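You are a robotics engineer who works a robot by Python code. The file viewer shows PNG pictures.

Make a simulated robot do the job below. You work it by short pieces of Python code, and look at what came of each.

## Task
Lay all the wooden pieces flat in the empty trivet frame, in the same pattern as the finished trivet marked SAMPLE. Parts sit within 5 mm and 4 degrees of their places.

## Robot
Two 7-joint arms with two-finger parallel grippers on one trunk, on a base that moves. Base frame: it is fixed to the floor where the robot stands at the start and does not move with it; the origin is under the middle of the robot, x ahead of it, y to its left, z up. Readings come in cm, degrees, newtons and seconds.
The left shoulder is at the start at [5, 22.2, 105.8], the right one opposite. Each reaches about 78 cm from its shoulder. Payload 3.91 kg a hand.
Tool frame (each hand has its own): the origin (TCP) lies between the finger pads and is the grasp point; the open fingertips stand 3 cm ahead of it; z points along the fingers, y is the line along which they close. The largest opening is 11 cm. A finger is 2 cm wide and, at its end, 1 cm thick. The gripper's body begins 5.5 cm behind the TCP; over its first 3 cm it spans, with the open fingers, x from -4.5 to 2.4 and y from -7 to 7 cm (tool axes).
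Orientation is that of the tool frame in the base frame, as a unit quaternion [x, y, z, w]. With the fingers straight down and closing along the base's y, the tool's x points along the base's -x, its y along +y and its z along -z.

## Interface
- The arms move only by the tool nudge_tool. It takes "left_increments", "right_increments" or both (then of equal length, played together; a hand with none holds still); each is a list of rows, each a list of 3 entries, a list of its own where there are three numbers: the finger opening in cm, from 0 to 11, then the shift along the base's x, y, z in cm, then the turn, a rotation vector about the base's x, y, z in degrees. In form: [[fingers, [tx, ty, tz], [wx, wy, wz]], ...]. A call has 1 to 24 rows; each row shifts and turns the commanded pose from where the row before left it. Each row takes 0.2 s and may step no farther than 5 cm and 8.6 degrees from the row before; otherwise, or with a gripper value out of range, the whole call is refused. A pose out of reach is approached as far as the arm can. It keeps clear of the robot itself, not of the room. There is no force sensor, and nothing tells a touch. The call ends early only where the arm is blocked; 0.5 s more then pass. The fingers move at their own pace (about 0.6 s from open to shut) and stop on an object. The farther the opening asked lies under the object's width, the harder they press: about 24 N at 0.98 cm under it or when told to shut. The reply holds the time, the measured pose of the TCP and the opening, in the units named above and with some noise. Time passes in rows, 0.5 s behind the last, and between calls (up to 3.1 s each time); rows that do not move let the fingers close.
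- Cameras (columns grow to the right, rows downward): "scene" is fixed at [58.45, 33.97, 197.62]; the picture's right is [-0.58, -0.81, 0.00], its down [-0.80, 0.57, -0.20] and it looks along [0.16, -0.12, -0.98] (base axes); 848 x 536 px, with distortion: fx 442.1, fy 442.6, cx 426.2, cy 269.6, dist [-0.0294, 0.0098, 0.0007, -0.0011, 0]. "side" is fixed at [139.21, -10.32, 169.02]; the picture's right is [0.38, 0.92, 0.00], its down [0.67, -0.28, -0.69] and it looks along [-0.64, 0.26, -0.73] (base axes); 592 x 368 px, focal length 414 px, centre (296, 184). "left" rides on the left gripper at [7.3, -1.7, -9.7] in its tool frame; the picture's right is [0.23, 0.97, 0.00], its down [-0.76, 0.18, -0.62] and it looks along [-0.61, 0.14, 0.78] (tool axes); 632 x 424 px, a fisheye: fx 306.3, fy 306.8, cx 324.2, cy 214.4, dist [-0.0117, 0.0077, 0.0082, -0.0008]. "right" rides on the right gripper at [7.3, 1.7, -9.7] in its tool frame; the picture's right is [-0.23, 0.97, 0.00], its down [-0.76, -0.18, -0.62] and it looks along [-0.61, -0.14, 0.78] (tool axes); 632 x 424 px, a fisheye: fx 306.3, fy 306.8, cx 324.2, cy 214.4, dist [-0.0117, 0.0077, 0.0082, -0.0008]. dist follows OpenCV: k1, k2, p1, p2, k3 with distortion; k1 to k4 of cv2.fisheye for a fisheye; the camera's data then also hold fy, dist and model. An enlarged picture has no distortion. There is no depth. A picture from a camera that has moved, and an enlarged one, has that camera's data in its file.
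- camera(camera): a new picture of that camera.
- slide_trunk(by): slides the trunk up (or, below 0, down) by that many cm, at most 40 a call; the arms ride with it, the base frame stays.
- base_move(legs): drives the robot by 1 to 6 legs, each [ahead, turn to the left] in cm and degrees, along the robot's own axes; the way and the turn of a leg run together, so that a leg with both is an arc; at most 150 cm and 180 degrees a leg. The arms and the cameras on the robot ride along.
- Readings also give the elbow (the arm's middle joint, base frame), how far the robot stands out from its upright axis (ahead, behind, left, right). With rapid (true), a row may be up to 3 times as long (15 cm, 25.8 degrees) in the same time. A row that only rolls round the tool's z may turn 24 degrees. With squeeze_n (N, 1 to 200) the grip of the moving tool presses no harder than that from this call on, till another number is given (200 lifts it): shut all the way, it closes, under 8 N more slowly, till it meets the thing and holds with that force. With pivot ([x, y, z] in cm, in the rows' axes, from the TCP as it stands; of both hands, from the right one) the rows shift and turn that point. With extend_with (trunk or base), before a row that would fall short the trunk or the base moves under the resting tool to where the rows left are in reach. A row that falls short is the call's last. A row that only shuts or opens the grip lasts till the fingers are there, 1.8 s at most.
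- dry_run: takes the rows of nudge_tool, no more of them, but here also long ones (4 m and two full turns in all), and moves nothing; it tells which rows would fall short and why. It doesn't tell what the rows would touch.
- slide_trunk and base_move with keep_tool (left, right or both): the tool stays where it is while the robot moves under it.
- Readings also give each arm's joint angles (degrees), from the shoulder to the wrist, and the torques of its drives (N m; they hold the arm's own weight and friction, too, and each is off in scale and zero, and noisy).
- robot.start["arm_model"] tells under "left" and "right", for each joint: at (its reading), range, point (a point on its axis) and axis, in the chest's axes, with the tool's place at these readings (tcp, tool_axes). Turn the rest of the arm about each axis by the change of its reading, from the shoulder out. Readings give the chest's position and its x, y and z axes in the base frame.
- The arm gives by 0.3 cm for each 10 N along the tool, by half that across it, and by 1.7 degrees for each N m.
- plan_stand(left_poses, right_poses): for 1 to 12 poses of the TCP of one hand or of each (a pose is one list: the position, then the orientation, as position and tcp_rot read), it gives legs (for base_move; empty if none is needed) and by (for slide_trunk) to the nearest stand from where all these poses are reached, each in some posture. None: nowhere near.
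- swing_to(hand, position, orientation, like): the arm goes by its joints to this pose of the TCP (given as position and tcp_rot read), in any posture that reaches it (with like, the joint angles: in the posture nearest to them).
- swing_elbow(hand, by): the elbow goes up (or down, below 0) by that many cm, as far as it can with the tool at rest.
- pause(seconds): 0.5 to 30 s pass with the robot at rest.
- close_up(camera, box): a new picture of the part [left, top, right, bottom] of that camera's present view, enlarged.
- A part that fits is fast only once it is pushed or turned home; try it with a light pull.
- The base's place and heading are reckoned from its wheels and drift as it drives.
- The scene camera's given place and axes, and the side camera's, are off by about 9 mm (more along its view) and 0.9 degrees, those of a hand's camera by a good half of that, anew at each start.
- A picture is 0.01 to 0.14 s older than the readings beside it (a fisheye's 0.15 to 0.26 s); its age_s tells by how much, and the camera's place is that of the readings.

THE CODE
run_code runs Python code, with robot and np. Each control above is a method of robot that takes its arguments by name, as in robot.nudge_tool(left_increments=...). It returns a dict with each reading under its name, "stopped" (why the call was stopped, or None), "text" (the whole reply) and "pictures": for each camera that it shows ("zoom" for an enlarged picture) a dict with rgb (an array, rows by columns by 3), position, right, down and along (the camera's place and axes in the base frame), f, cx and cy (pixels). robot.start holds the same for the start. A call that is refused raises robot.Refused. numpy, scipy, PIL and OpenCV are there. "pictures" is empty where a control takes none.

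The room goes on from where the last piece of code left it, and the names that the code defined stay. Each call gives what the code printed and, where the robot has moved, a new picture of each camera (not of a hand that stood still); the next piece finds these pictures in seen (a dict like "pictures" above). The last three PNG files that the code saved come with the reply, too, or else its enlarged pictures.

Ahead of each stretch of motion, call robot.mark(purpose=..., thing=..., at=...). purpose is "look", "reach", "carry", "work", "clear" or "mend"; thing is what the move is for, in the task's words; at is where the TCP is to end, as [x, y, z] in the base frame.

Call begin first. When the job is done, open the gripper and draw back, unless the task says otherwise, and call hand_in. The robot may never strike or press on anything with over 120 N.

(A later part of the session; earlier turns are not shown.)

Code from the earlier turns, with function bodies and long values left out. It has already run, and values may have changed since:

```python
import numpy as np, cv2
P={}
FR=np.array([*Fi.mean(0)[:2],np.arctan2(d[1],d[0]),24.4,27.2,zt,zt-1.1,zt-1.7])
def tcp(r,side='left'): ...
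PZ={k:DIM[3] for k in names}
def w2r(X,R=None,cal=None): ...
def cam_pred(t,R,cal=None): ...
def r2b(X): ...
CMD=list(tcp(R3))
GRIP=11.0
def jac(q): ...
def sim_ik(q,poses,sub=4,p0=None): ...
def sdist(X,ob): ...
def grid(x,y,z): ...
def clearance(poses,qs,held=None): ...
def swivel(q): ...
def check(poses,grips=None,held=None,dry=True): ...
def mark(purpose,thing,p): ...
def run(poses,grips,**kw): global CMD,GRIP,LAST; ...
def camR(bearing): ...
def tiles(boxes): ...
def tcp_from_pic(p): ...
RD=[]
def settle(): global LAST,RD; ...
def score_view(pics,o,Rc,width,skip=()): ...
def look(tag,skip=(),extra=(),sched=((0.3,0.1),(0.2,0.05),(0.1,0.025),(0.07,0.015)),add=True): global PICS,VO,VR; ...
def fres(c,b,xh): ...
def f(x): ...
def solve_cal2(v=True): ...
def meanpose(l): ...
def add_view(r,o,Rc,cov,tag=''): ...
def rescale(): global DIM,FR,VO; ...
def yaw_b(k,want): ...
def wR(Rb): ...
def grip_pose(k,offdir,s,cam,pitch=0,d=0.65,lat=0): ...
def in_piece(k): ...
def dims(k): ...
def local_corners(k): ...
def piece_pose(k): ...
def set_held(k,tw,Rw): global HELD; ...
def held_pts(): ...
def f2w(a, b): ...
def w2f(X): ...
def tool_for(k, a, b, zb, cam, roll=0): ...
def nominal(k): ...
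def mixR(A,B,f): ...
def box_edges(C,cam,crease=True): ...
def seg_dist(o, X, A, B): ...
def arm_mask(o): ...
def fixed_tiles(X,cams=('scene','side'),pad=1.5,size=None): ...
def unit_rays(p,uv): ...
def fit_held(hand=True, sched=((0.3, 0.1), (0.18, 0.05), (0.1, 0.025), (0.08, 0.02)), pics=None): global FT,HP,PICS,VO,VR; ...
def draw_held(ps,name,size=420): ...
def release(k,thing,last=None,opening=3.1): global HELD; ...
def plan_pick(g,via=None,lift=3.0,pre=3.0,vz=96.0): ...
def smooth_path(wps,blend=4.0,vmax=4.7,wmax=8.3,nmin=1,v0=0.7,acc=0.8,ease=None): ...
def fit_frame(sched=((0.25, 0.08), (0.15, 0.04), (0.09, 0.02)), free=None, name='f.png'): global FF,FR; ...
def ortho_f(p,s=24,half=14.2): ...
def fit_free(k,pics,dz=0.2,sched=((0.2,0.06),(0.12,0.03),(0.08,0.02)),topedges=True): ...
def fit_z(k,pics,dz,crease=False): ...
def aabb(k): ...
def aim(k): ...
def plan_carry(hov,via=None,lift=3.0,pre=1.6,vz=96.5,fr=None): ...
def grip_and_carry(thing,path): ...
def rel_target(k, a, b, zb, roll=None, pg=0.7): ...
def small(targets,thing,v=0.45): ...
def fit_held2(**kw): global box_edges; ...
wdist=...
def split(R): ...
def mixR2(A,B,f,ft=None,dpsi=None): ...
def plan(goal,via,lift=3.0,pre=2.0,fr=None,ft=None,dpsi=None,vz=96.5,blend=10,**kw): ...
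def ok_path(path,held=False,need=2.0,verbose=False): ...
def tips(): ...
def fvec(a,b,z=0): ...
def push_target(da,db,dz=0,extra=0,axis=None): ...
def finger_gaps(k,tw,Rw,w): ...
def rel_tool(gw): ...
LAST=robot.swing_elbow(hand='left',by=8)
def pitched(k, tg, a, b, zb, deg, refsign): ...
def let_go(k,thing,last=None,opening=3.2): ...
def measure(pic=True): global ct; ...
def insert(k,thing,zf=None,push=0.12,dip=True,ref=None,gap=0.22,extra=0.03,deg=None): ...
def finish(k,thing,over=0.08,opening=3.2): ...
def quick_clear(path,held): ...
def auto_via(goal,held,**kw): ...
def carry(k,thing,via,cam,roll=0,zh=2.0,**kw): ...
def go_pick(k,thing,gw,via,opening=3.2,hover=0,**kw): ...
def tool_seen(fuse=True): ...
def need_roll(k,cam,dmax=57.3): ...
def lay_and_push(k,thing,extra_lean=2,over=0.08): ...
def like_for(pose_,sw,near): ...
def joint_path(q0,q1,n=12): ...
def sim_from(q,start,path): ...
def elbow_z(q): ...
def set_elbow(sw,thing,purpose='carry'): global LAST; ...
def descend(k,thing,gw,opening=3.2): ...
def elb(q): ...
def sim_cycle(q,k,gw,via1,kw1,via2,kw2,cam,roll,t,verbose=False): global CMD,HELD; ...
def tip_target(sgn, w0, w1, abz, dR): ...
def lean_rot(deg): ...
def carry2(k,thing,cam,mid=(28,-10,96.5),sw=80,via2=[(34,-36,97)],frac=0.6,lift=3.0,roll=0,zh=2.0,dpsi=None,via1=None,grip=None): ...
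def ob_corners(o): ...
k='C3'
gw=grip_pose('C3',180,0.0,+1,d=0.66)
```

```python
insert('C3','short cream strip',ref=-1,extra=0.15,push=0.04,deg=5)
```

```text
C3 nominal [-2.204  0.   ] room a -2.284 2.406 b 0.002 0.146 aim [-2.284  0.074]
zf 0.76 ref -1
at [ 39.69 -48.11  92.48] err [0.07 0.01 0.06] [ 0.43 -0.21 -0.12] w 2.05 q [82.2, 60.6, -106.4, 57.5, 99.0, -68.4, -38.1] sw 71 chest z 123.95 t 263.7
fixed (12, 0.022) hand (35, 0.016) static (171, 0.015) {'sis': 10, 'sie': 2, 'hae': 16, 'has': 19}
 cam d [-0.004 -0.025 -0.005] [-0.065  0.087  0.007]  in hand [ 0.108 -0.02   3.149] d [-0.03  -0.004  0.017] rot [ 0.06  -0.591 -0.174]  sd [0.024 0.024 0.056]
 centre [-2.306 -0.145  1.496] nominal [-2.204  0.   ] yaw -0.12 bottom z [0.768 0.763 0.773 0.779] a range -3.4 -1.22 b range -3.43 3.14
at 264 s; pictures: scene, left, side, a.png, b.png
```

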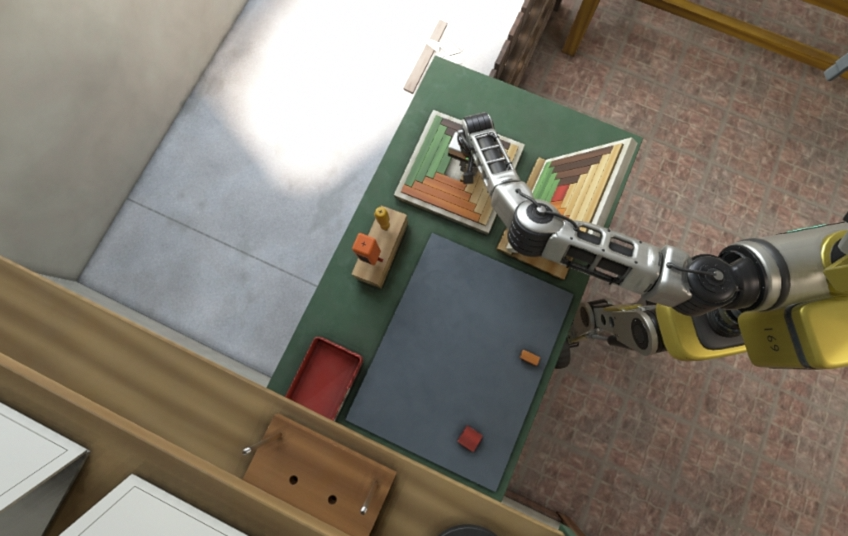

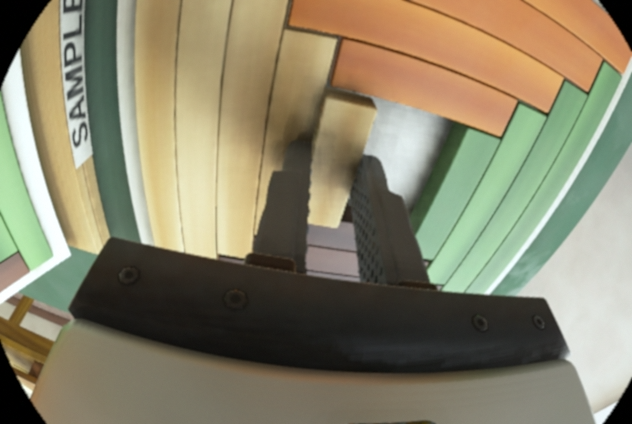

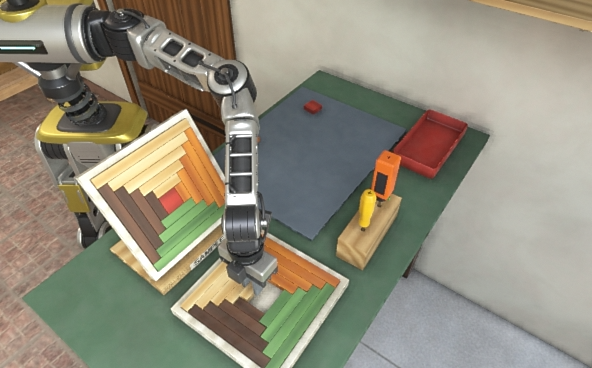

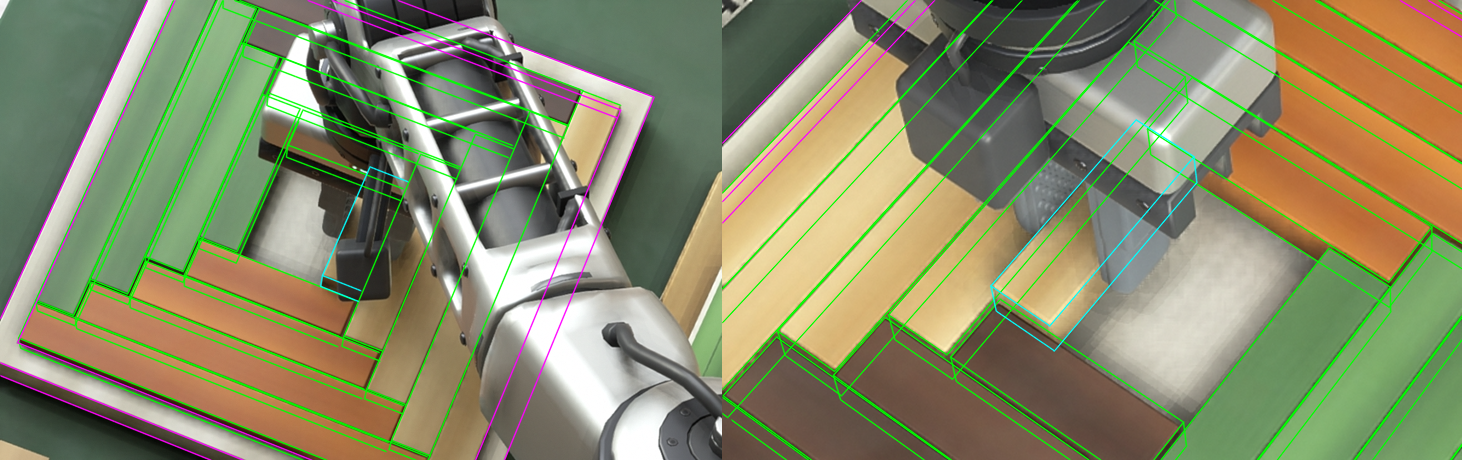

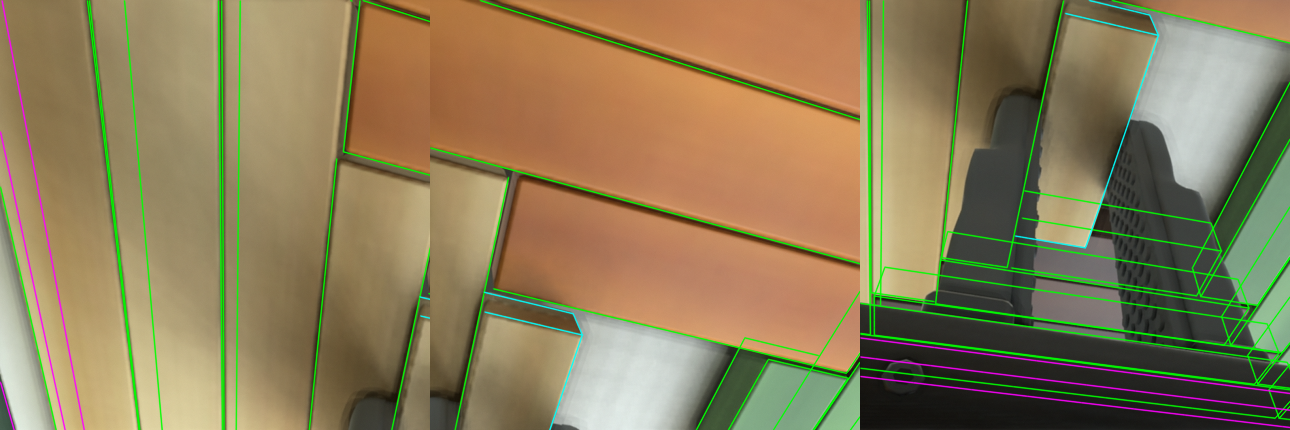

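```python
finish('C3','short cream strip',over=0.0); P['B3'][:2]=f2w(0.05,-4.407-0.11)
gw=grip_pose('O2',180,0.0,+1,d=0.66); print(wdist(w2r(*gw)))
go_pick('O2','small orange piece',gw,[(32,-30,97),(21,-14,96)])
```

```text
C3 nominal [-2.204  0.   ] room a -2.284 2.406 b 0.002 0.146 aim [-2.284  0.074]
gap -0.022
C3 nominal [-2.204  0.   ] room a -2.284 2.406 b 0.002 0.146 aim [-2.284  0.074]
at [ 39.55 -48.23  92.54] err [ 0.01 -0.17  0.12] [ 0.13 -0.04 -0.28] w 3.19 q [82.1, 60.4, -106.1, 57.2, 99.4, -68.5, -38.4] sw 71 chest z 123.95 t 264.9
29.035900610208767
finger gaps [((9, ''), 0.5), ((9, ''), 0.5)] wrist 29.0
rows 17 q end [  59.  145. -129.  129.   72.  -30.   38.] J2max 147.0 J4 58.0 131.0 J7 -38.0 38.0 sw [72, 77, 77, 64, 33] 33
 clear [((5.7, 0), ('upper', 'sample')), ((6.5, 6), ('hand', 'stand')), ((6.9, 6), ('hand', 'sample')), ((8.6, 6), ('hand', 'brace'))] low z [90.6, 92.4, 92.8, 93.1, 93.4, 93.6, 93.7, 93.6, 93.4, 93.1, 92.8, 92.3, 91.8, 91.5, 90.9, 89.2, 88.2]
  every row is in reach
at [ 5.91 -9.67 91.19] err [-0.03 -0.04  0.01] [ 0.28 -0.16 -0.09] w 3.19 q [50.6, 140.2, -128.3, 129.2, 69.8, -22.2, 45.1] sw 23 chest z 123.7 t 268.7
view n 67 med 0.0137 inl 0.94 d [-0.348 -0.193 -0.409] [ 1.065 -1.551  0.109] sd [0.092 0.035 0.105 0.234 0.456 0.069]
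cal t [ 0.627 -0.38  -0.447] psi -0.164 s -0.0026 he [-0.421 -0.372  0.37 ] [-0.366 -0.483  0.014]
   O2 at [-0.293 -0.12  -0.396  0.799 -1.444  0.189]
O2 tip along/lat/z [ 0.05  -0.052 -0.718] yaw -0.01 tilt [-0.885 -0.169]
[((9, ''), 0.55), ((9, ''), 0.44)]
frame moved [ 0.    -0.001] 0.0
   C11 off [-0.011 -0.054] yaw 0.02
   O10 off [ 0.041 -0.01 ] yaw 0.15
   G10 off [ 0.054 -0.031] yaw 0.02
   B9 off [ 0.023 -0.071] yaw 0.05
   C9 off [-0.079 -0.044] yaw 0.12
   O8 off [-0.051  0.076] yaw 0.03
   G8 off [ 0.118 -0.006] yaw -0.05
   B7 off [ 0.03  -0.068] yaw 0.12
   C7 off [-0.086  0.026] yaw 0.08
   O6 off [0.044 0.096] yaw 0.18
   G6 off [ 0.142 -0.067] yaw 0.11
   B5 off [-0.067 -0.103] yaw -0.03
   C5 off [-0.109 -0.036] yaw 0.03
   O4 off [0.014 0.104] yaw -0.11
   G4 off [0.162 0.048] yaw 0.07
   B3 off [ 0.047 -0.118] yaw 0.52
   C3 off [-0.093 -0.073] yaw -0.05
at 269 s; pictures: scene, left, side, f.png
```

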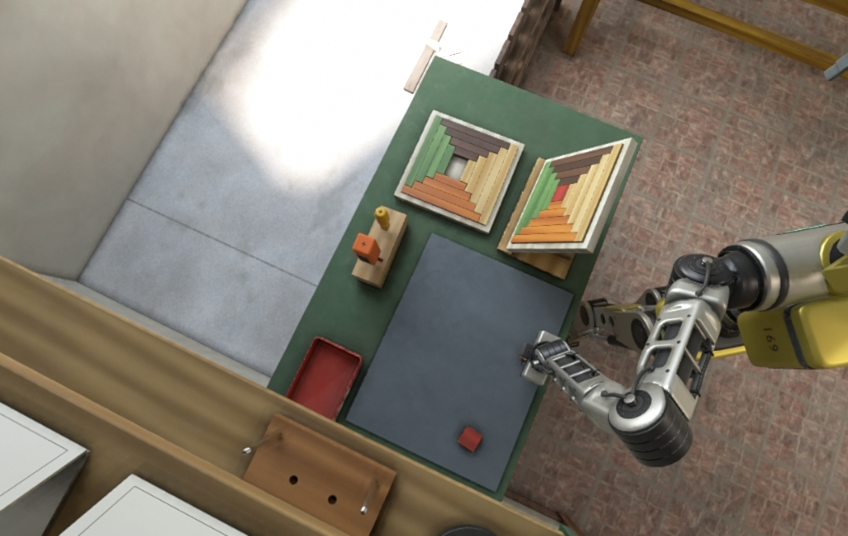

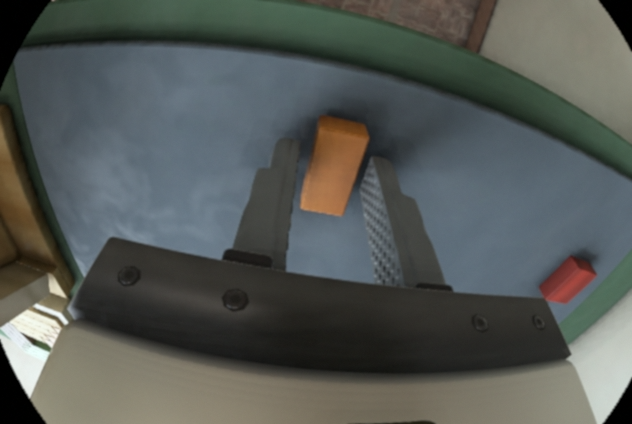

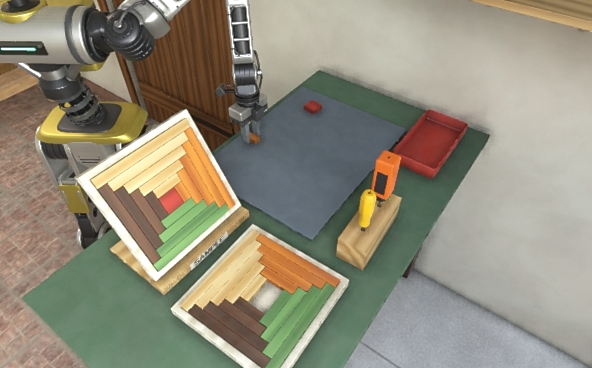

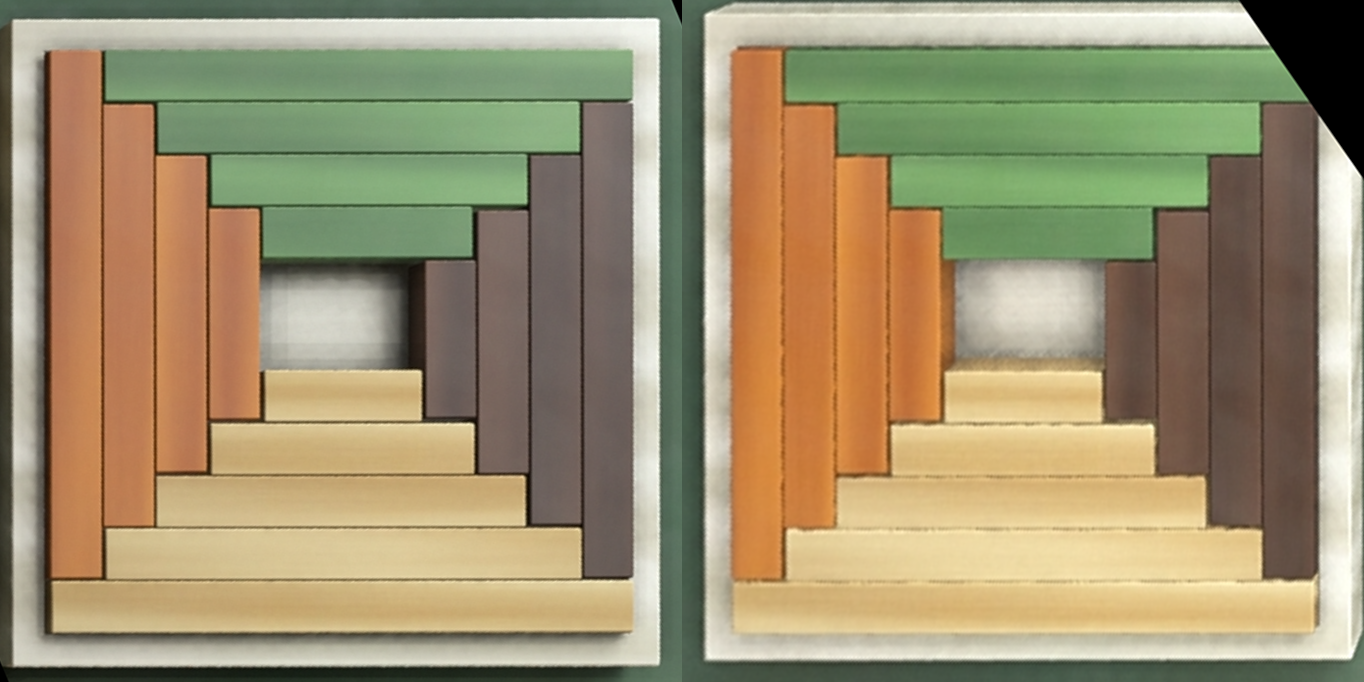

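```python
VO,VR=cam_pred(*meanpose([tcp(x) for x in RD])); in_piece('O2')
carry2('O2','small orange piece',180,mid=(26,-15,96.3),sw=79,via2=[(35,-32,96.8)],frac=0.5,zh=2.1)
```

```text
O2 tip along/lat/z [ 0.031  0.008 -0.641] yaw -0.09 tilt [-0.225 -0.177]
O2 nominal [1.102 2.204] room a 0.966 1.304 b -2.338 2.345 aim [1.135 2.345]
held [-0.031  0.     3.084] wrist 55.4 55.7
rows 9 q end [ 46. 123. -92. 104. 107. -47.  29.] J2max 142.0 J4 104.0 131.0 J7 29.0 42.0 sw [22, 37, 45] 45
 clear [((11.7, 5), ('hand', 'sample')), ((13.7, 0), ('fore', 'shelf')), ((13.7, 0), ('upper', 'shelf')), ((14.5, 8), ('hand', 'stand'))] low z [88.5, 90.4, 90.8, 91.2, 91.6, 91.9, 92.2, 92.4, 92.5]
  every row is in reach
at [ 5.92 -9.65 91.2 ] err [-0.03 -0.02  0.03] [ 0.25 -0.05 -0.09] w 2.07 q [50.8, 140.1, -128.4, 129.1, 69.6, -22.3, 45.2] sw 24 chest z 123.84 t 269.8
at [ 25.94 -15.14  96.11] err [ 0.01 -0.15 -0.19] [ 0.38  0.22 -0.19] w 2.07 q [36.3, 123.1, -87.7, 104.8, 112.0, -42.2, 27.8] sw 39 chest z 123.85 t 272.0
elbow by -12.4 [  90.  128. -107.  104.   86.  -73.   33.]
None [90.6, 127.7, -107.5, 104.9, 84.6, -73.8, 33.2] 79 [-0.04 -0.18 -0.21]
rows 13 q end [  82.   58. -110.   45.  106.  -68.   41.] J2max 126.0 J4 45.0 104.0 J7 34.0 50.0 sw [79, 79, 71, 66] 66
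 clear [((4.8, 12), ('upper', 'sample')), ((7.4, 3), ('hand', 'sample')), ((8.2, 4), ('piece', 'stand')), ((8.7, 3), ('hand', 'stand'))] low z [92.5, 92.6, 92.7, 92.8, 92.8, 92.7, 92.5, 92.2, 91.9, 91.7, 90.9, 89.9, 88.1]
  every row is in reach
at [ 42.99 -45.7   93.94] err [0.02 0.01 0.18] [ 0.31 -0.04 -0.26] w 2.07 q [84.2, 59.3, -108.5, 47.4, 103.6, -70.8, 42.6] sw 69 chest z 123.71 t 276.8
fixed (17, 0.007) hand (42, 0.006) static (181, 0.007) {'scs': 1, 'sis': 6, 'sie': 10, 'hae': 36, 'has': 6}
 cam d [-0.008 -0.045 -0.022] [ 0.009  0.116 -0.047]  in hand [-0.074 -0.027  3.046] d [-0.043 -0.027 -0.037] rot [-0.059 -0.738 -0.024]  sd [0.014 0.014 0.027]
 centre [1.134 1.986 3.057] nominal [1.102 2.204] yaw -0.29 bottom z [2.293 2.357 2.371 2.307] a range -1.06 3.33 b range 0.89 3.08
at 277 s; pictures: scene, left, side, a.png, b.png
```

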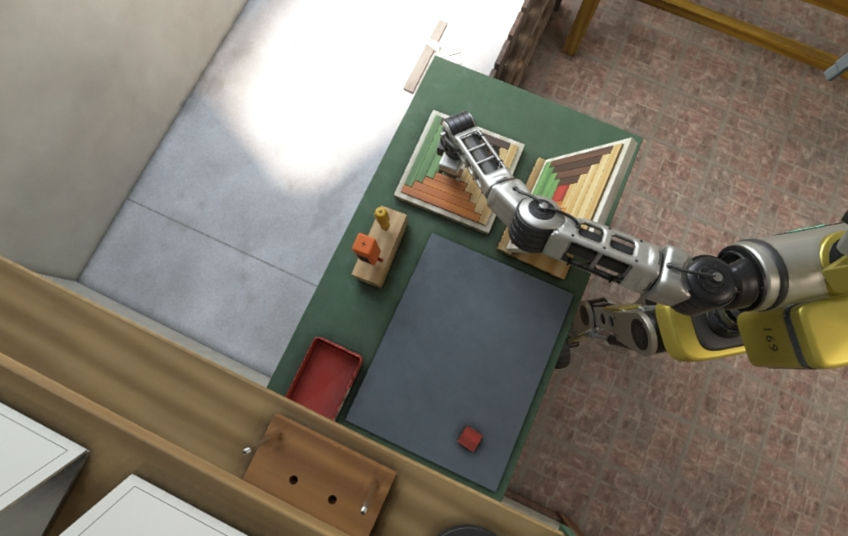

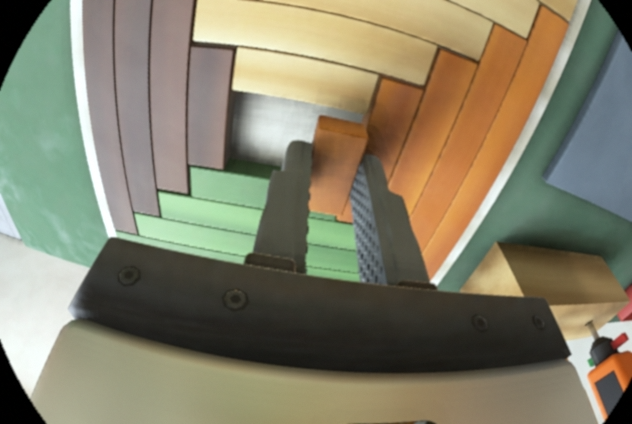

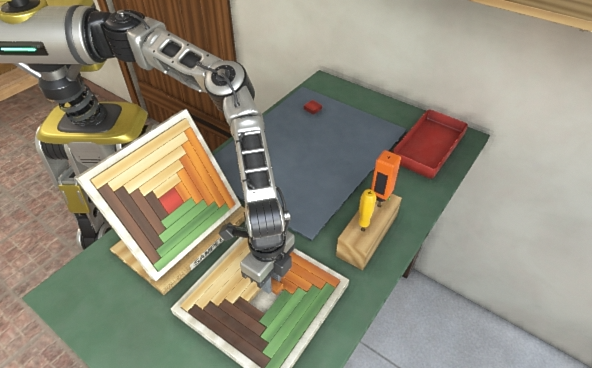

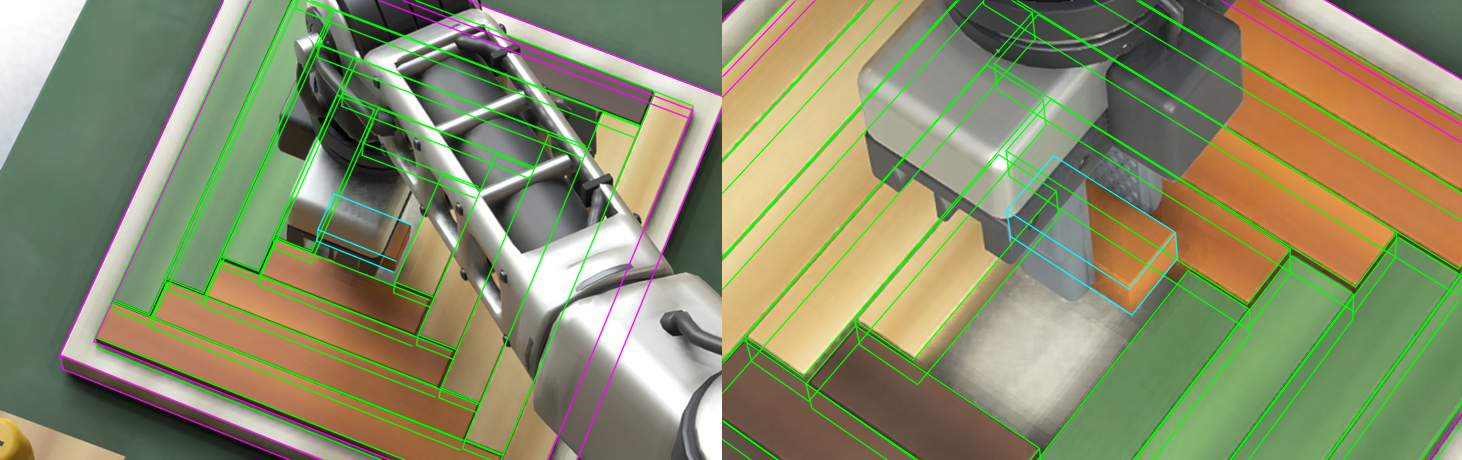

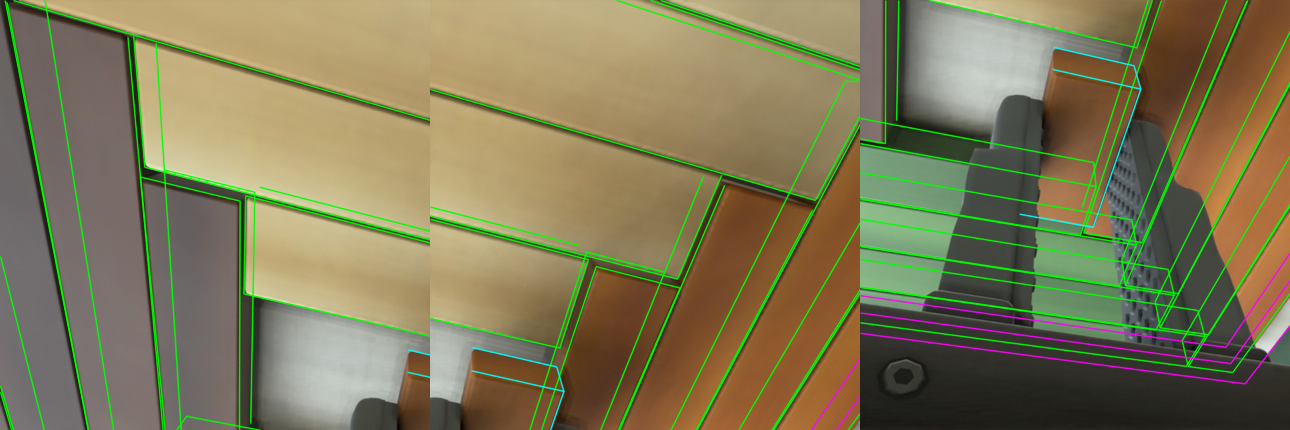

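```python
insert('O2','small orange piece',ref=-1,extra=0.0,push=0.04,deg=4)
```

```text
O2 nominal [1.102 2.204] room a 0.966 1.304 b -2.338 2.345 aim [1.135 2.345]
zf 0.85 ref -1
at [ 42.94 -45.58  92.55] err [ 0.17 -0.22  0.27] [ 0.17 -0.16 -0.19] w 2.07 q [81.5, 58.4, -107.5, 45.2, 105.0, -69.7, 41.2] sw 68 chest z 123.72 t 279.1
fixed (8, 0.018) hand (18, 0.009) static (161, 0.008) {'sis': 6, 'sie': 2, 'hae': 12, 'has': 6}
 cam d [-0.04   0.041 -0.04 ] [-0.008  0.136 -0.004]  in hand [-0.054 -0.039  2.979] d [ 0.02  -0.012 -0.067] rot [-0.05   0.005  0.007]  sd [0.026 0.028 0.058]
 centre [1.024 2.309 1.654] nominal [1.102 2.204] yaw 0.09 bottom z [0.948 0.904 0.911 0.954] a range -1.17 3.21 b range 1.22 3.39
at 280 s; pictures: scene, left, side, a.png, b.png
```

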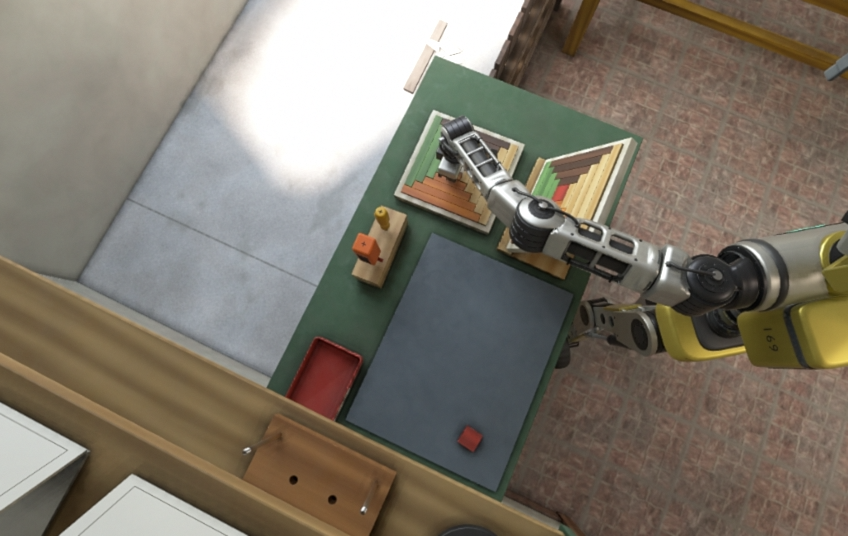

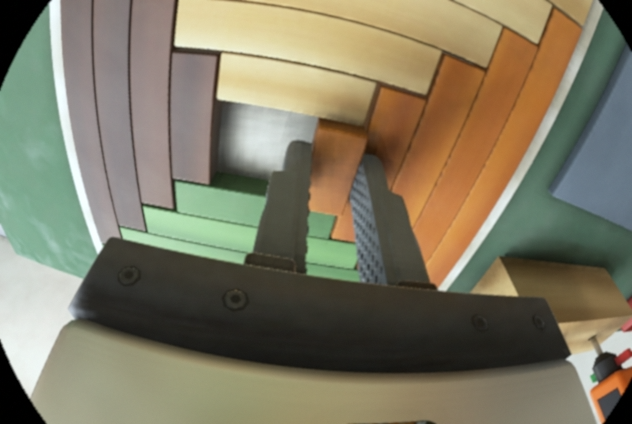

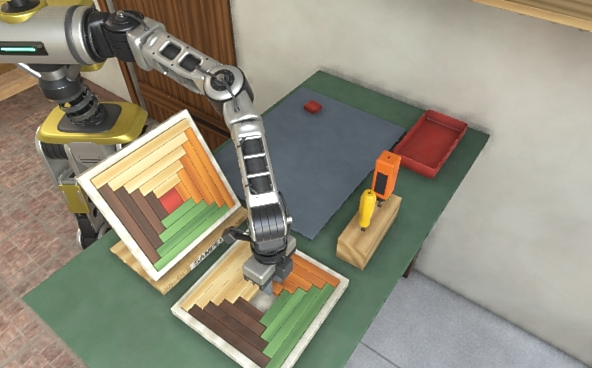

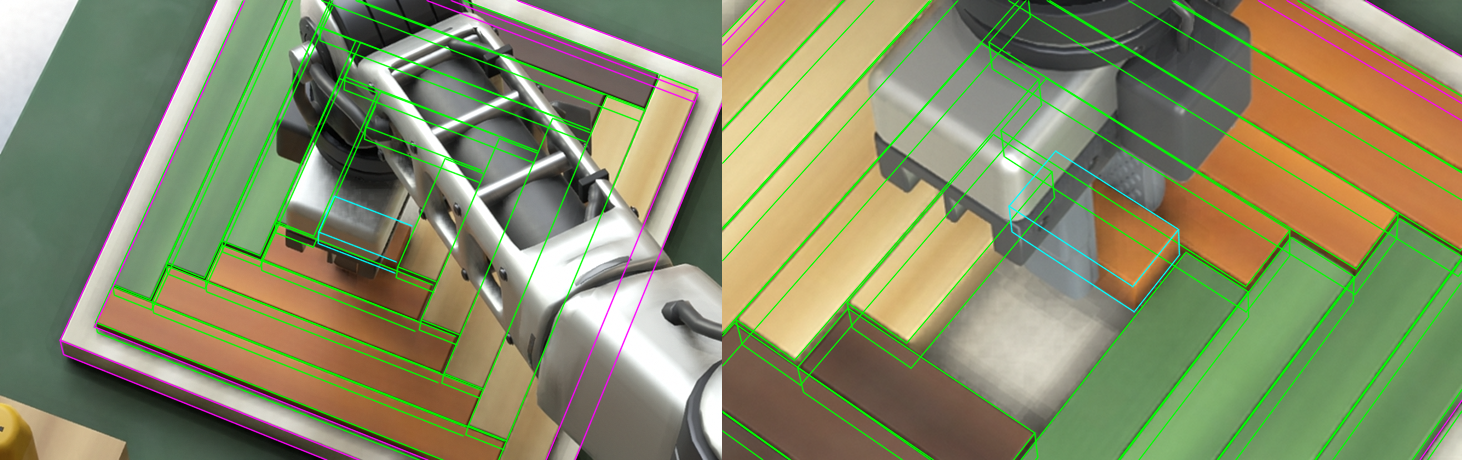

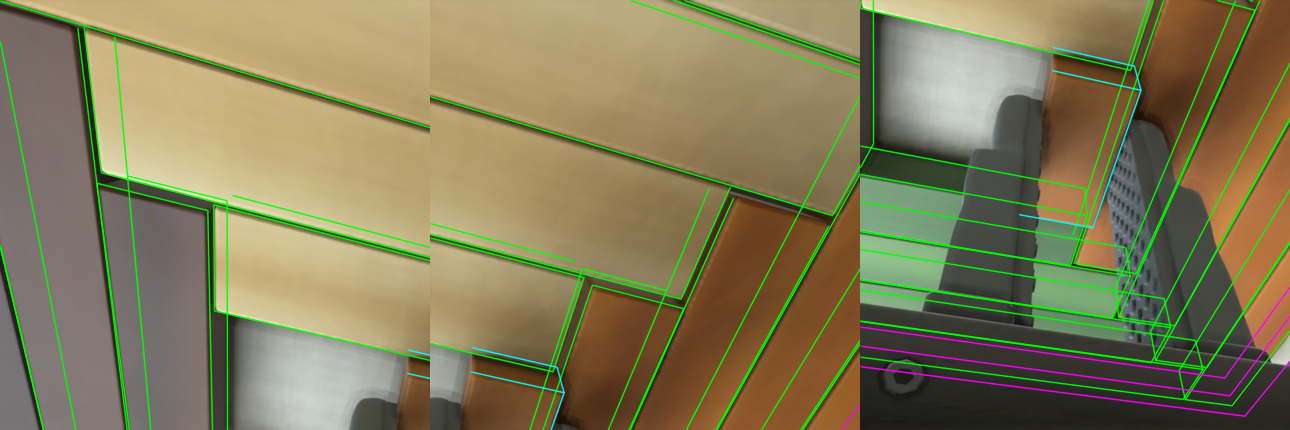

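```python
tg=(CMD[0]+fvec(0.04,-0.16,0),CMD[1]); mark('carry','small orange piece',tg[0]); run([tg,tg],[GRIP]*2)
let_go('O2','small orange piece',opening=3.2); settle(); fit_frame(free=['O2'],sched=((0.2,0.06),(0.12,0.03),(0.09,0.02)))
k='R'; print(k, r2b(w2r(np.r_[P[k][:2],PZ[k]])).round(2), round(yaw_b(k,180),1), PZ[k], dims(k))
```

```text
at [ 42.89 -45.36  92.47] err [-0.1   0.05  0.19] [ 0.33  0.12 -0.08] w 2.07 q [81.5, 58.3, -107.5, 44.8, 104.9, -69.9, 41.2] sw 68 chest z 123.71 t 280.1
O2 nominal [1.102 2.204] room a 0.966 1.304 b -2.338 2.345 aim [1.135 2.345]
at [ 43.06 -45.38  92.4 ] err [0.06 0.12 0.12] [ 0.47  0.04 -0.08] w 3.14 q [81.4, 58.0, -107.5, 44.2, 105.0, -70.1, 40.9] sw 68 chest z 123.71 t 280.7
frame moved [0.006 0.001] 0.01
   O2 off [-0.065  0.095] yaw -0.08
R [[11.71 14.03 88.83]] 172.1 88.83497881794175 (np.float64(4.361105923024632), np.float64(4.361105923024632), np.float64(1.449815946686225))
at 281 s; pictures: scene, left, side, f.png
```

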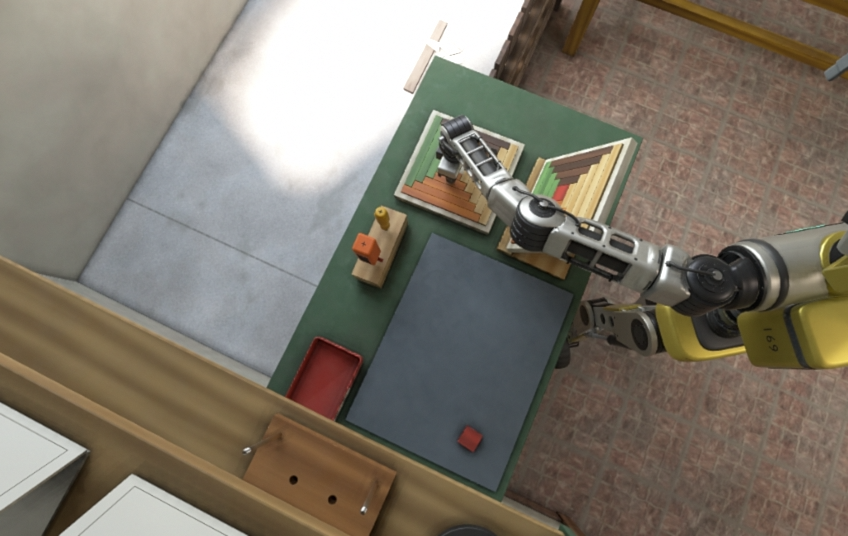

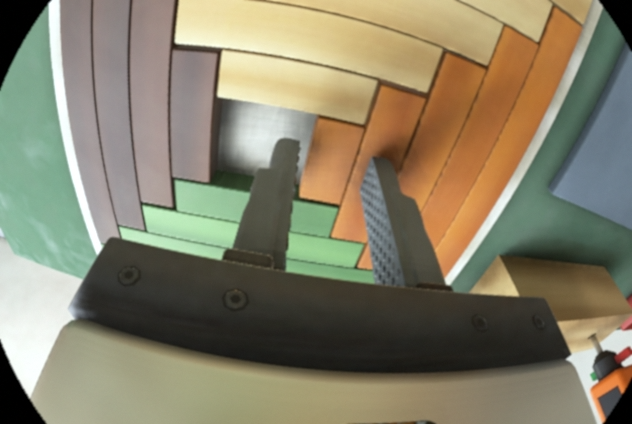

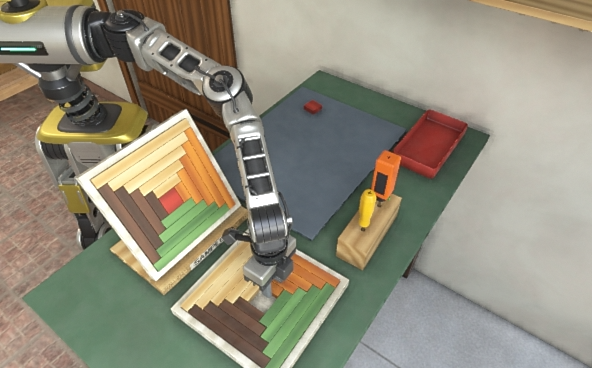

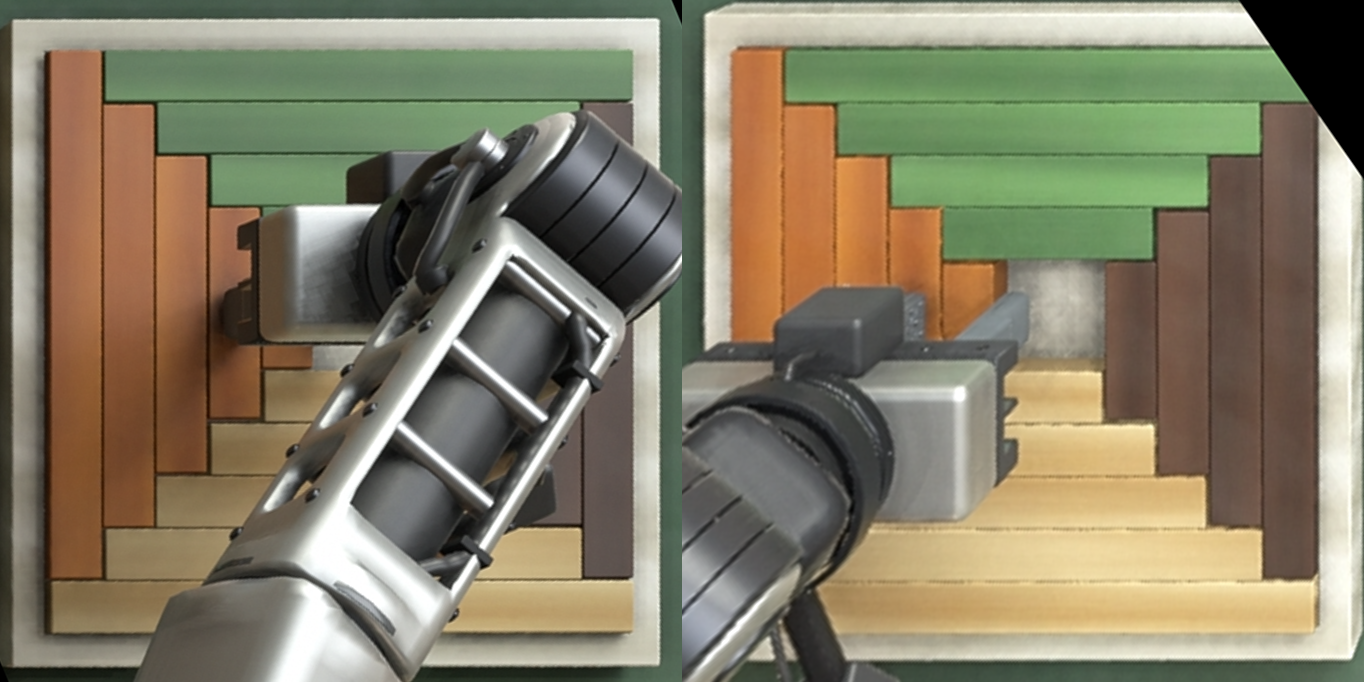

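```python
gw=grip_pose('R',180,0.5,+1,d=0.66)
go_pick('R','red centre square',gw,[(34,-30,97),(27,-10,96.3)],opening=5.6)
```

```text
finger gaps [((9, ''), 0.6), ((9, ''), 0.6)] wrist 50.4
rows 20 q end [  84.  147. -126.   69.  111.  -56.  -39.] J2max 147.0 J4 46.0 98.0 J7 -39.0 48.0 sw [69, 77, 79, 76, 61] 53
 clear [((5.0, 0), ('upper', 'sample')), ((8.4, 6), ('hand', 'sample')), ((8.5, 17), ('fore', 'shelf')), ((8.6, 3), ('hand', 'yellow'))] low z [90.5, 92.3, 92.7, 93.1, 93.5, 93.7, 93.8, 93.7, 93.5, 93.4, 93.1, 92.9, 92.5, 92.2, 91.9, 91.6, 91.4, 90.9, 89.2, 88.2]
  every row is in reach
at [11.14 14.2  91.38] err [-0.12  0.06  0.21] [0.09 0.13 0.03] w 5.56 q [78.8, 144.5, -129.7, 69.8, 119.9, -52.0, -41.8] sw 45 chest z 123.46 t 285.7
view n 109 med 0.0174 inl 0.94 d [-0.354 -0.225 -0.118] [ 1.14  -1.199  0.116] sd [0.082 0.124 0.082 0.542 0.369 0.234]
cal t [ 0.624 -0.38  -0.444] psi -0.171 s -0.0027 he [-0.419 -0.371  0.369] [-0.365 -0.487  0.022]
   R at [-0.277 -0.248 -0.332  1.05  -1.33   0.079]
R tip along/lat/z [ 0.636 -0.054 -0.499] yaw 0.07 tilt [-0.561 -0.32 ]
[((9, ''), 0.63), ((9, ''), 0.52)]
frame moved [-0.004 -0.001] 0.0
   C11 off [-0.013 -0.053] yaw 0.01
   O10 off [ 0.04 -0.01] yaw 0.14
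   G10 off [ 0.052 -0.033] yaw 0.01
   B9 off [ 0.019 -0.074] yaw 0.06
   C9 off [-0.075 -0.093] yaw 0.1
   O8 off [-0.056  0.075] yaw 0.01
   G8 off [ 0.032 -0.005] yaw 0.56
   B7 off [ 0.031 -0.069] yaw 0.12
   C7 off [-0.088  0.023] yaw 0.04
   O6 off [-0.02   0.094] yaw 0.12
   G6 off [ 0.13  -0.075] yaw 0.24
   B5 off [-0.068 -0.105] yaw -0.0
   C5 off [-0.113 -0.04 ] yaw 0.07
   O4 off [0.097 0.085] yaw -0.14
   G4 off [0.165 0.046] yaw 0.09
   B3 off [ 0.043 -0.124] yaw 0.46
   C3 off [-0.099 -0.065] yaw 0.03
   O2 off [-0.052  0.084] yaw -0.31
at 286 s; pictures: scene, left, side, f.png
```

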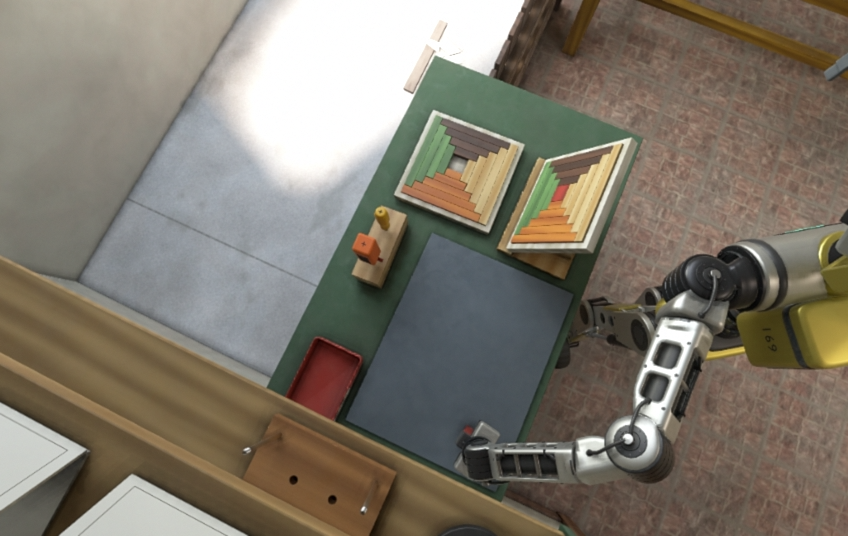

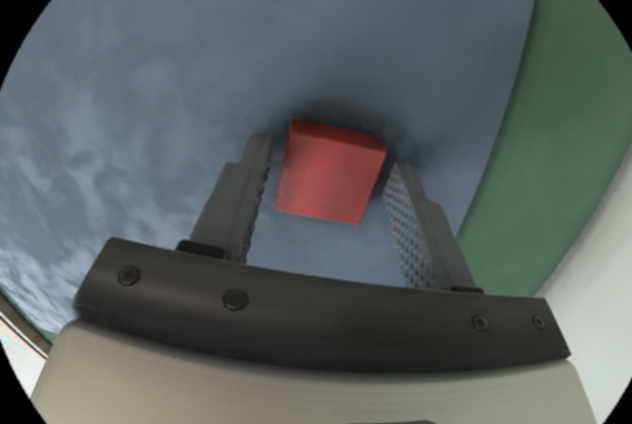

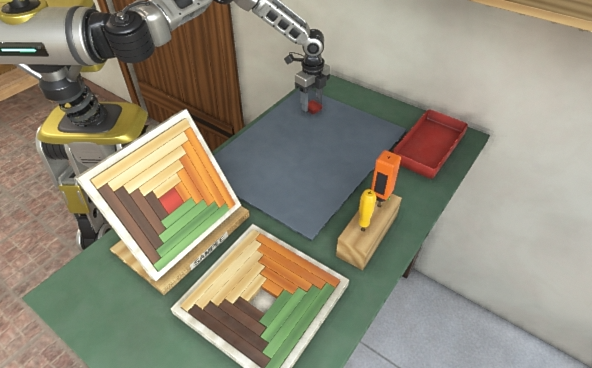

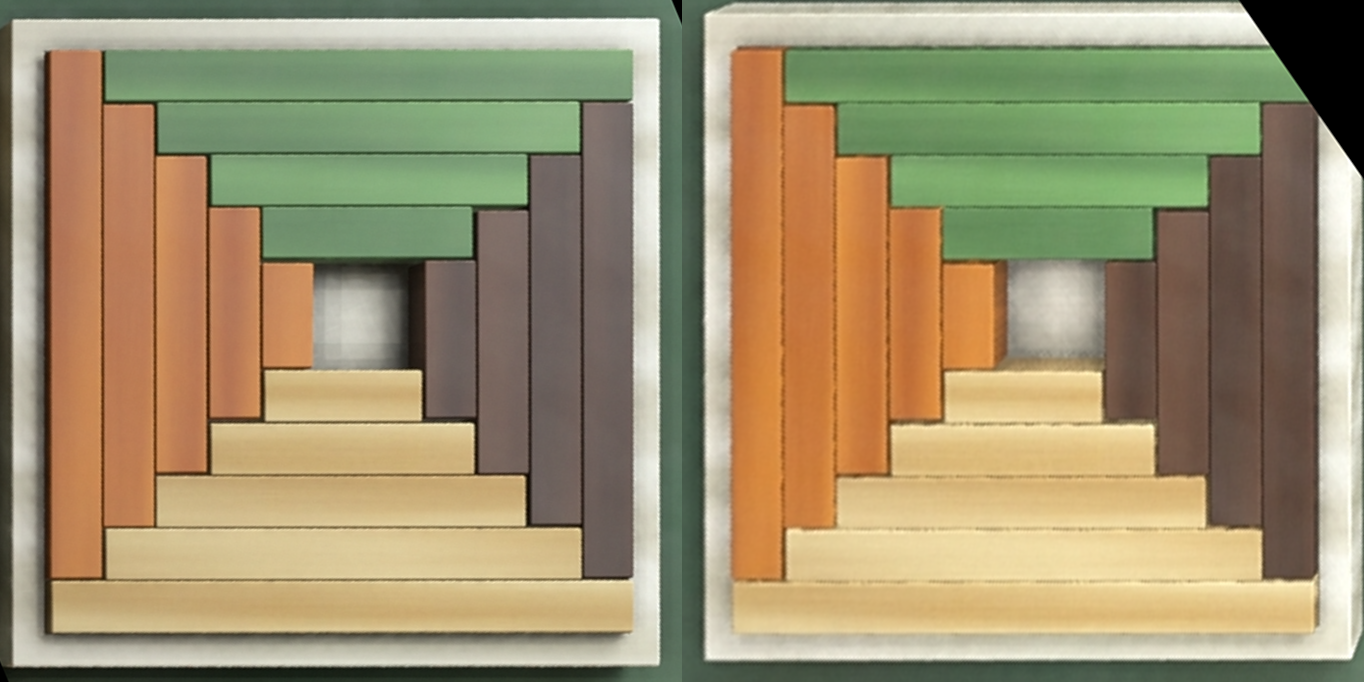

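```python
P['G8'][:2]=f2w(8.814+0.12,-1.102-0.004); P['G8'][2]=FR[2]+np.pi/2
k='R'; set_held(k,*tool_seen()); t,out,lo,hi=aim(k); hov=w2r(*tool_for(k,*t,2.0,180,0)); fin=w2r(*tool_for(k,*t,0.5,180,0))
path=plan(hov,[(27,-12,96.3),(35,-32,96.8)],pre=1.6)+[fin]; qs=sim_ik(LAST['left_joint angles'],path); print(int(swivel(qs[-1])),clearance(path,qs,held_pts()))
if swivel(qs[-1])<75: carry('R','red centre square',[(27,-12,96.3),(35,-32,96.8)],180,zh=2.0)
else: carry2('R','red centre square',180,mid=(28,-11,96.3),sw=79,via2=[(35,-32,96.8)],frac=0.5,zh=2.0)
```

```text
R nominal [ 1.102 -1.102] room a 0.958 1.306 b -1.245 -0.983 aim [ 1.132 -1.114]
103 [((0.8, 20), ('upper', 'sample')), ((5.7, 20), ('fore', 'sample')), ((7.4, 1), ('fore', 'shelf')), ((8.1, 11), ('hand', 'sample'))]
R nominal [ 1.102 -1.102] room a 0.958 1.306 b -1.245 -0.983 aim [ 1.132 -1.114]
held [-0.634  0.     3.231] wrist 55.6 55.9
rows 11 q end [ 48. 123. -95.  95. 114. -49.  14.] J2max 146.0 J4 70.0 96.0 J7 -42.0 14.0 sw [45, 40, 42] 44
 clear [((7.4, 1), ('fore', 'shelf')), ((10.1, 0), ('upper', 'shelf')), ((12.3, 1), ('wrist', 'shelf')), ((14.3, 10), ('wrist', 'orange'))] low z [88.4, 90.2, 90.5, 90.8, 91.1, 91.4, 91.7, 91.9, 92.1, 92.2, 92.3]
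  every row is in reach
at [11.15 14.17 91.38] err [-0.09  0.04  0.21] [0.09 0.13 0.03] w 4.27 q [78.8, 144.4, -129.6, 69.9, 119.8, -52.0, -41.7] sw 45 chest z 123.46 t 286.7
at [ 27.97 -11.05  96.29] err [ 0.   -0.06 -0.01] [ 0.01  0.17 -0.15] w 4.27 q [42.0, 122.2, -92.8, 95.3, 117.4, -45.9, 12.7] sw 40 chest z 123.85 t 289.3
elbow by -11.3 [  91.  127. -107.   95.   88.  -73.   20.]
None [90.4, 127.3, -106.6, 95.4, 88.1, -73.7, 19.8] 78 [-0.03 -0.06  0.04]
rows 14 q end [  81.   53. -108.   42.  105.  -69.   43.] J2max 126.0 J4 42.0 97.0 J7 22.0 51.0 sw [78, 79, 73, 69] 68
 clear [((4.2, 13), ('upper', 'sample')), ((8.4, 6), ('piece', 'block')), ((8.5, 4), ('hand', 'sample')), ((9.0, 4), ('piece', 'stand'))] low z [92.4, 92.4, 92.5, 92.6, 92.7, 92.6, 92.5, 92.3, 92.0, 91.8, 91.6, 90.9, 89.8, 88.1]
  every row is in reach
at [ 42.41 -48.91  93.84] err [-0.02 -0.05  0.04] [ 0.41  0.08 -0.37] w 4.27 q [83.0, 54.8, -106.0, 44.6, 102.3, -71.6, 44.7] sw 71 chest z 123.82 t 294.2
fixed (32, 0.01) hand (86, 0.008) static (149, 0.006) {'sce': 4, 'scs': 4, 'sis': 8, 'sie': 16, 'hae': 82, 'has': 4}
 cam d [ 0.08  -0.02   0.002] [-0.07   0.016  0.09 ]  in hand [-0.617 -0.003  3.266] d [ 0.017 -0.003  0.035] rot [ 0.082 -0.979  0.032]  sd [0.011 0.013 0.022]
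 centre [ 1.104 -1.182  2.762] nominal [ 1.102 -1.102] yaw -0.32 bottom z [1.986 2.068 2.088 2.006] a range -1.1 3.31 b range -3.38 1.01
at 295 s; pictures: scene, left, side, a.png, b.png
```

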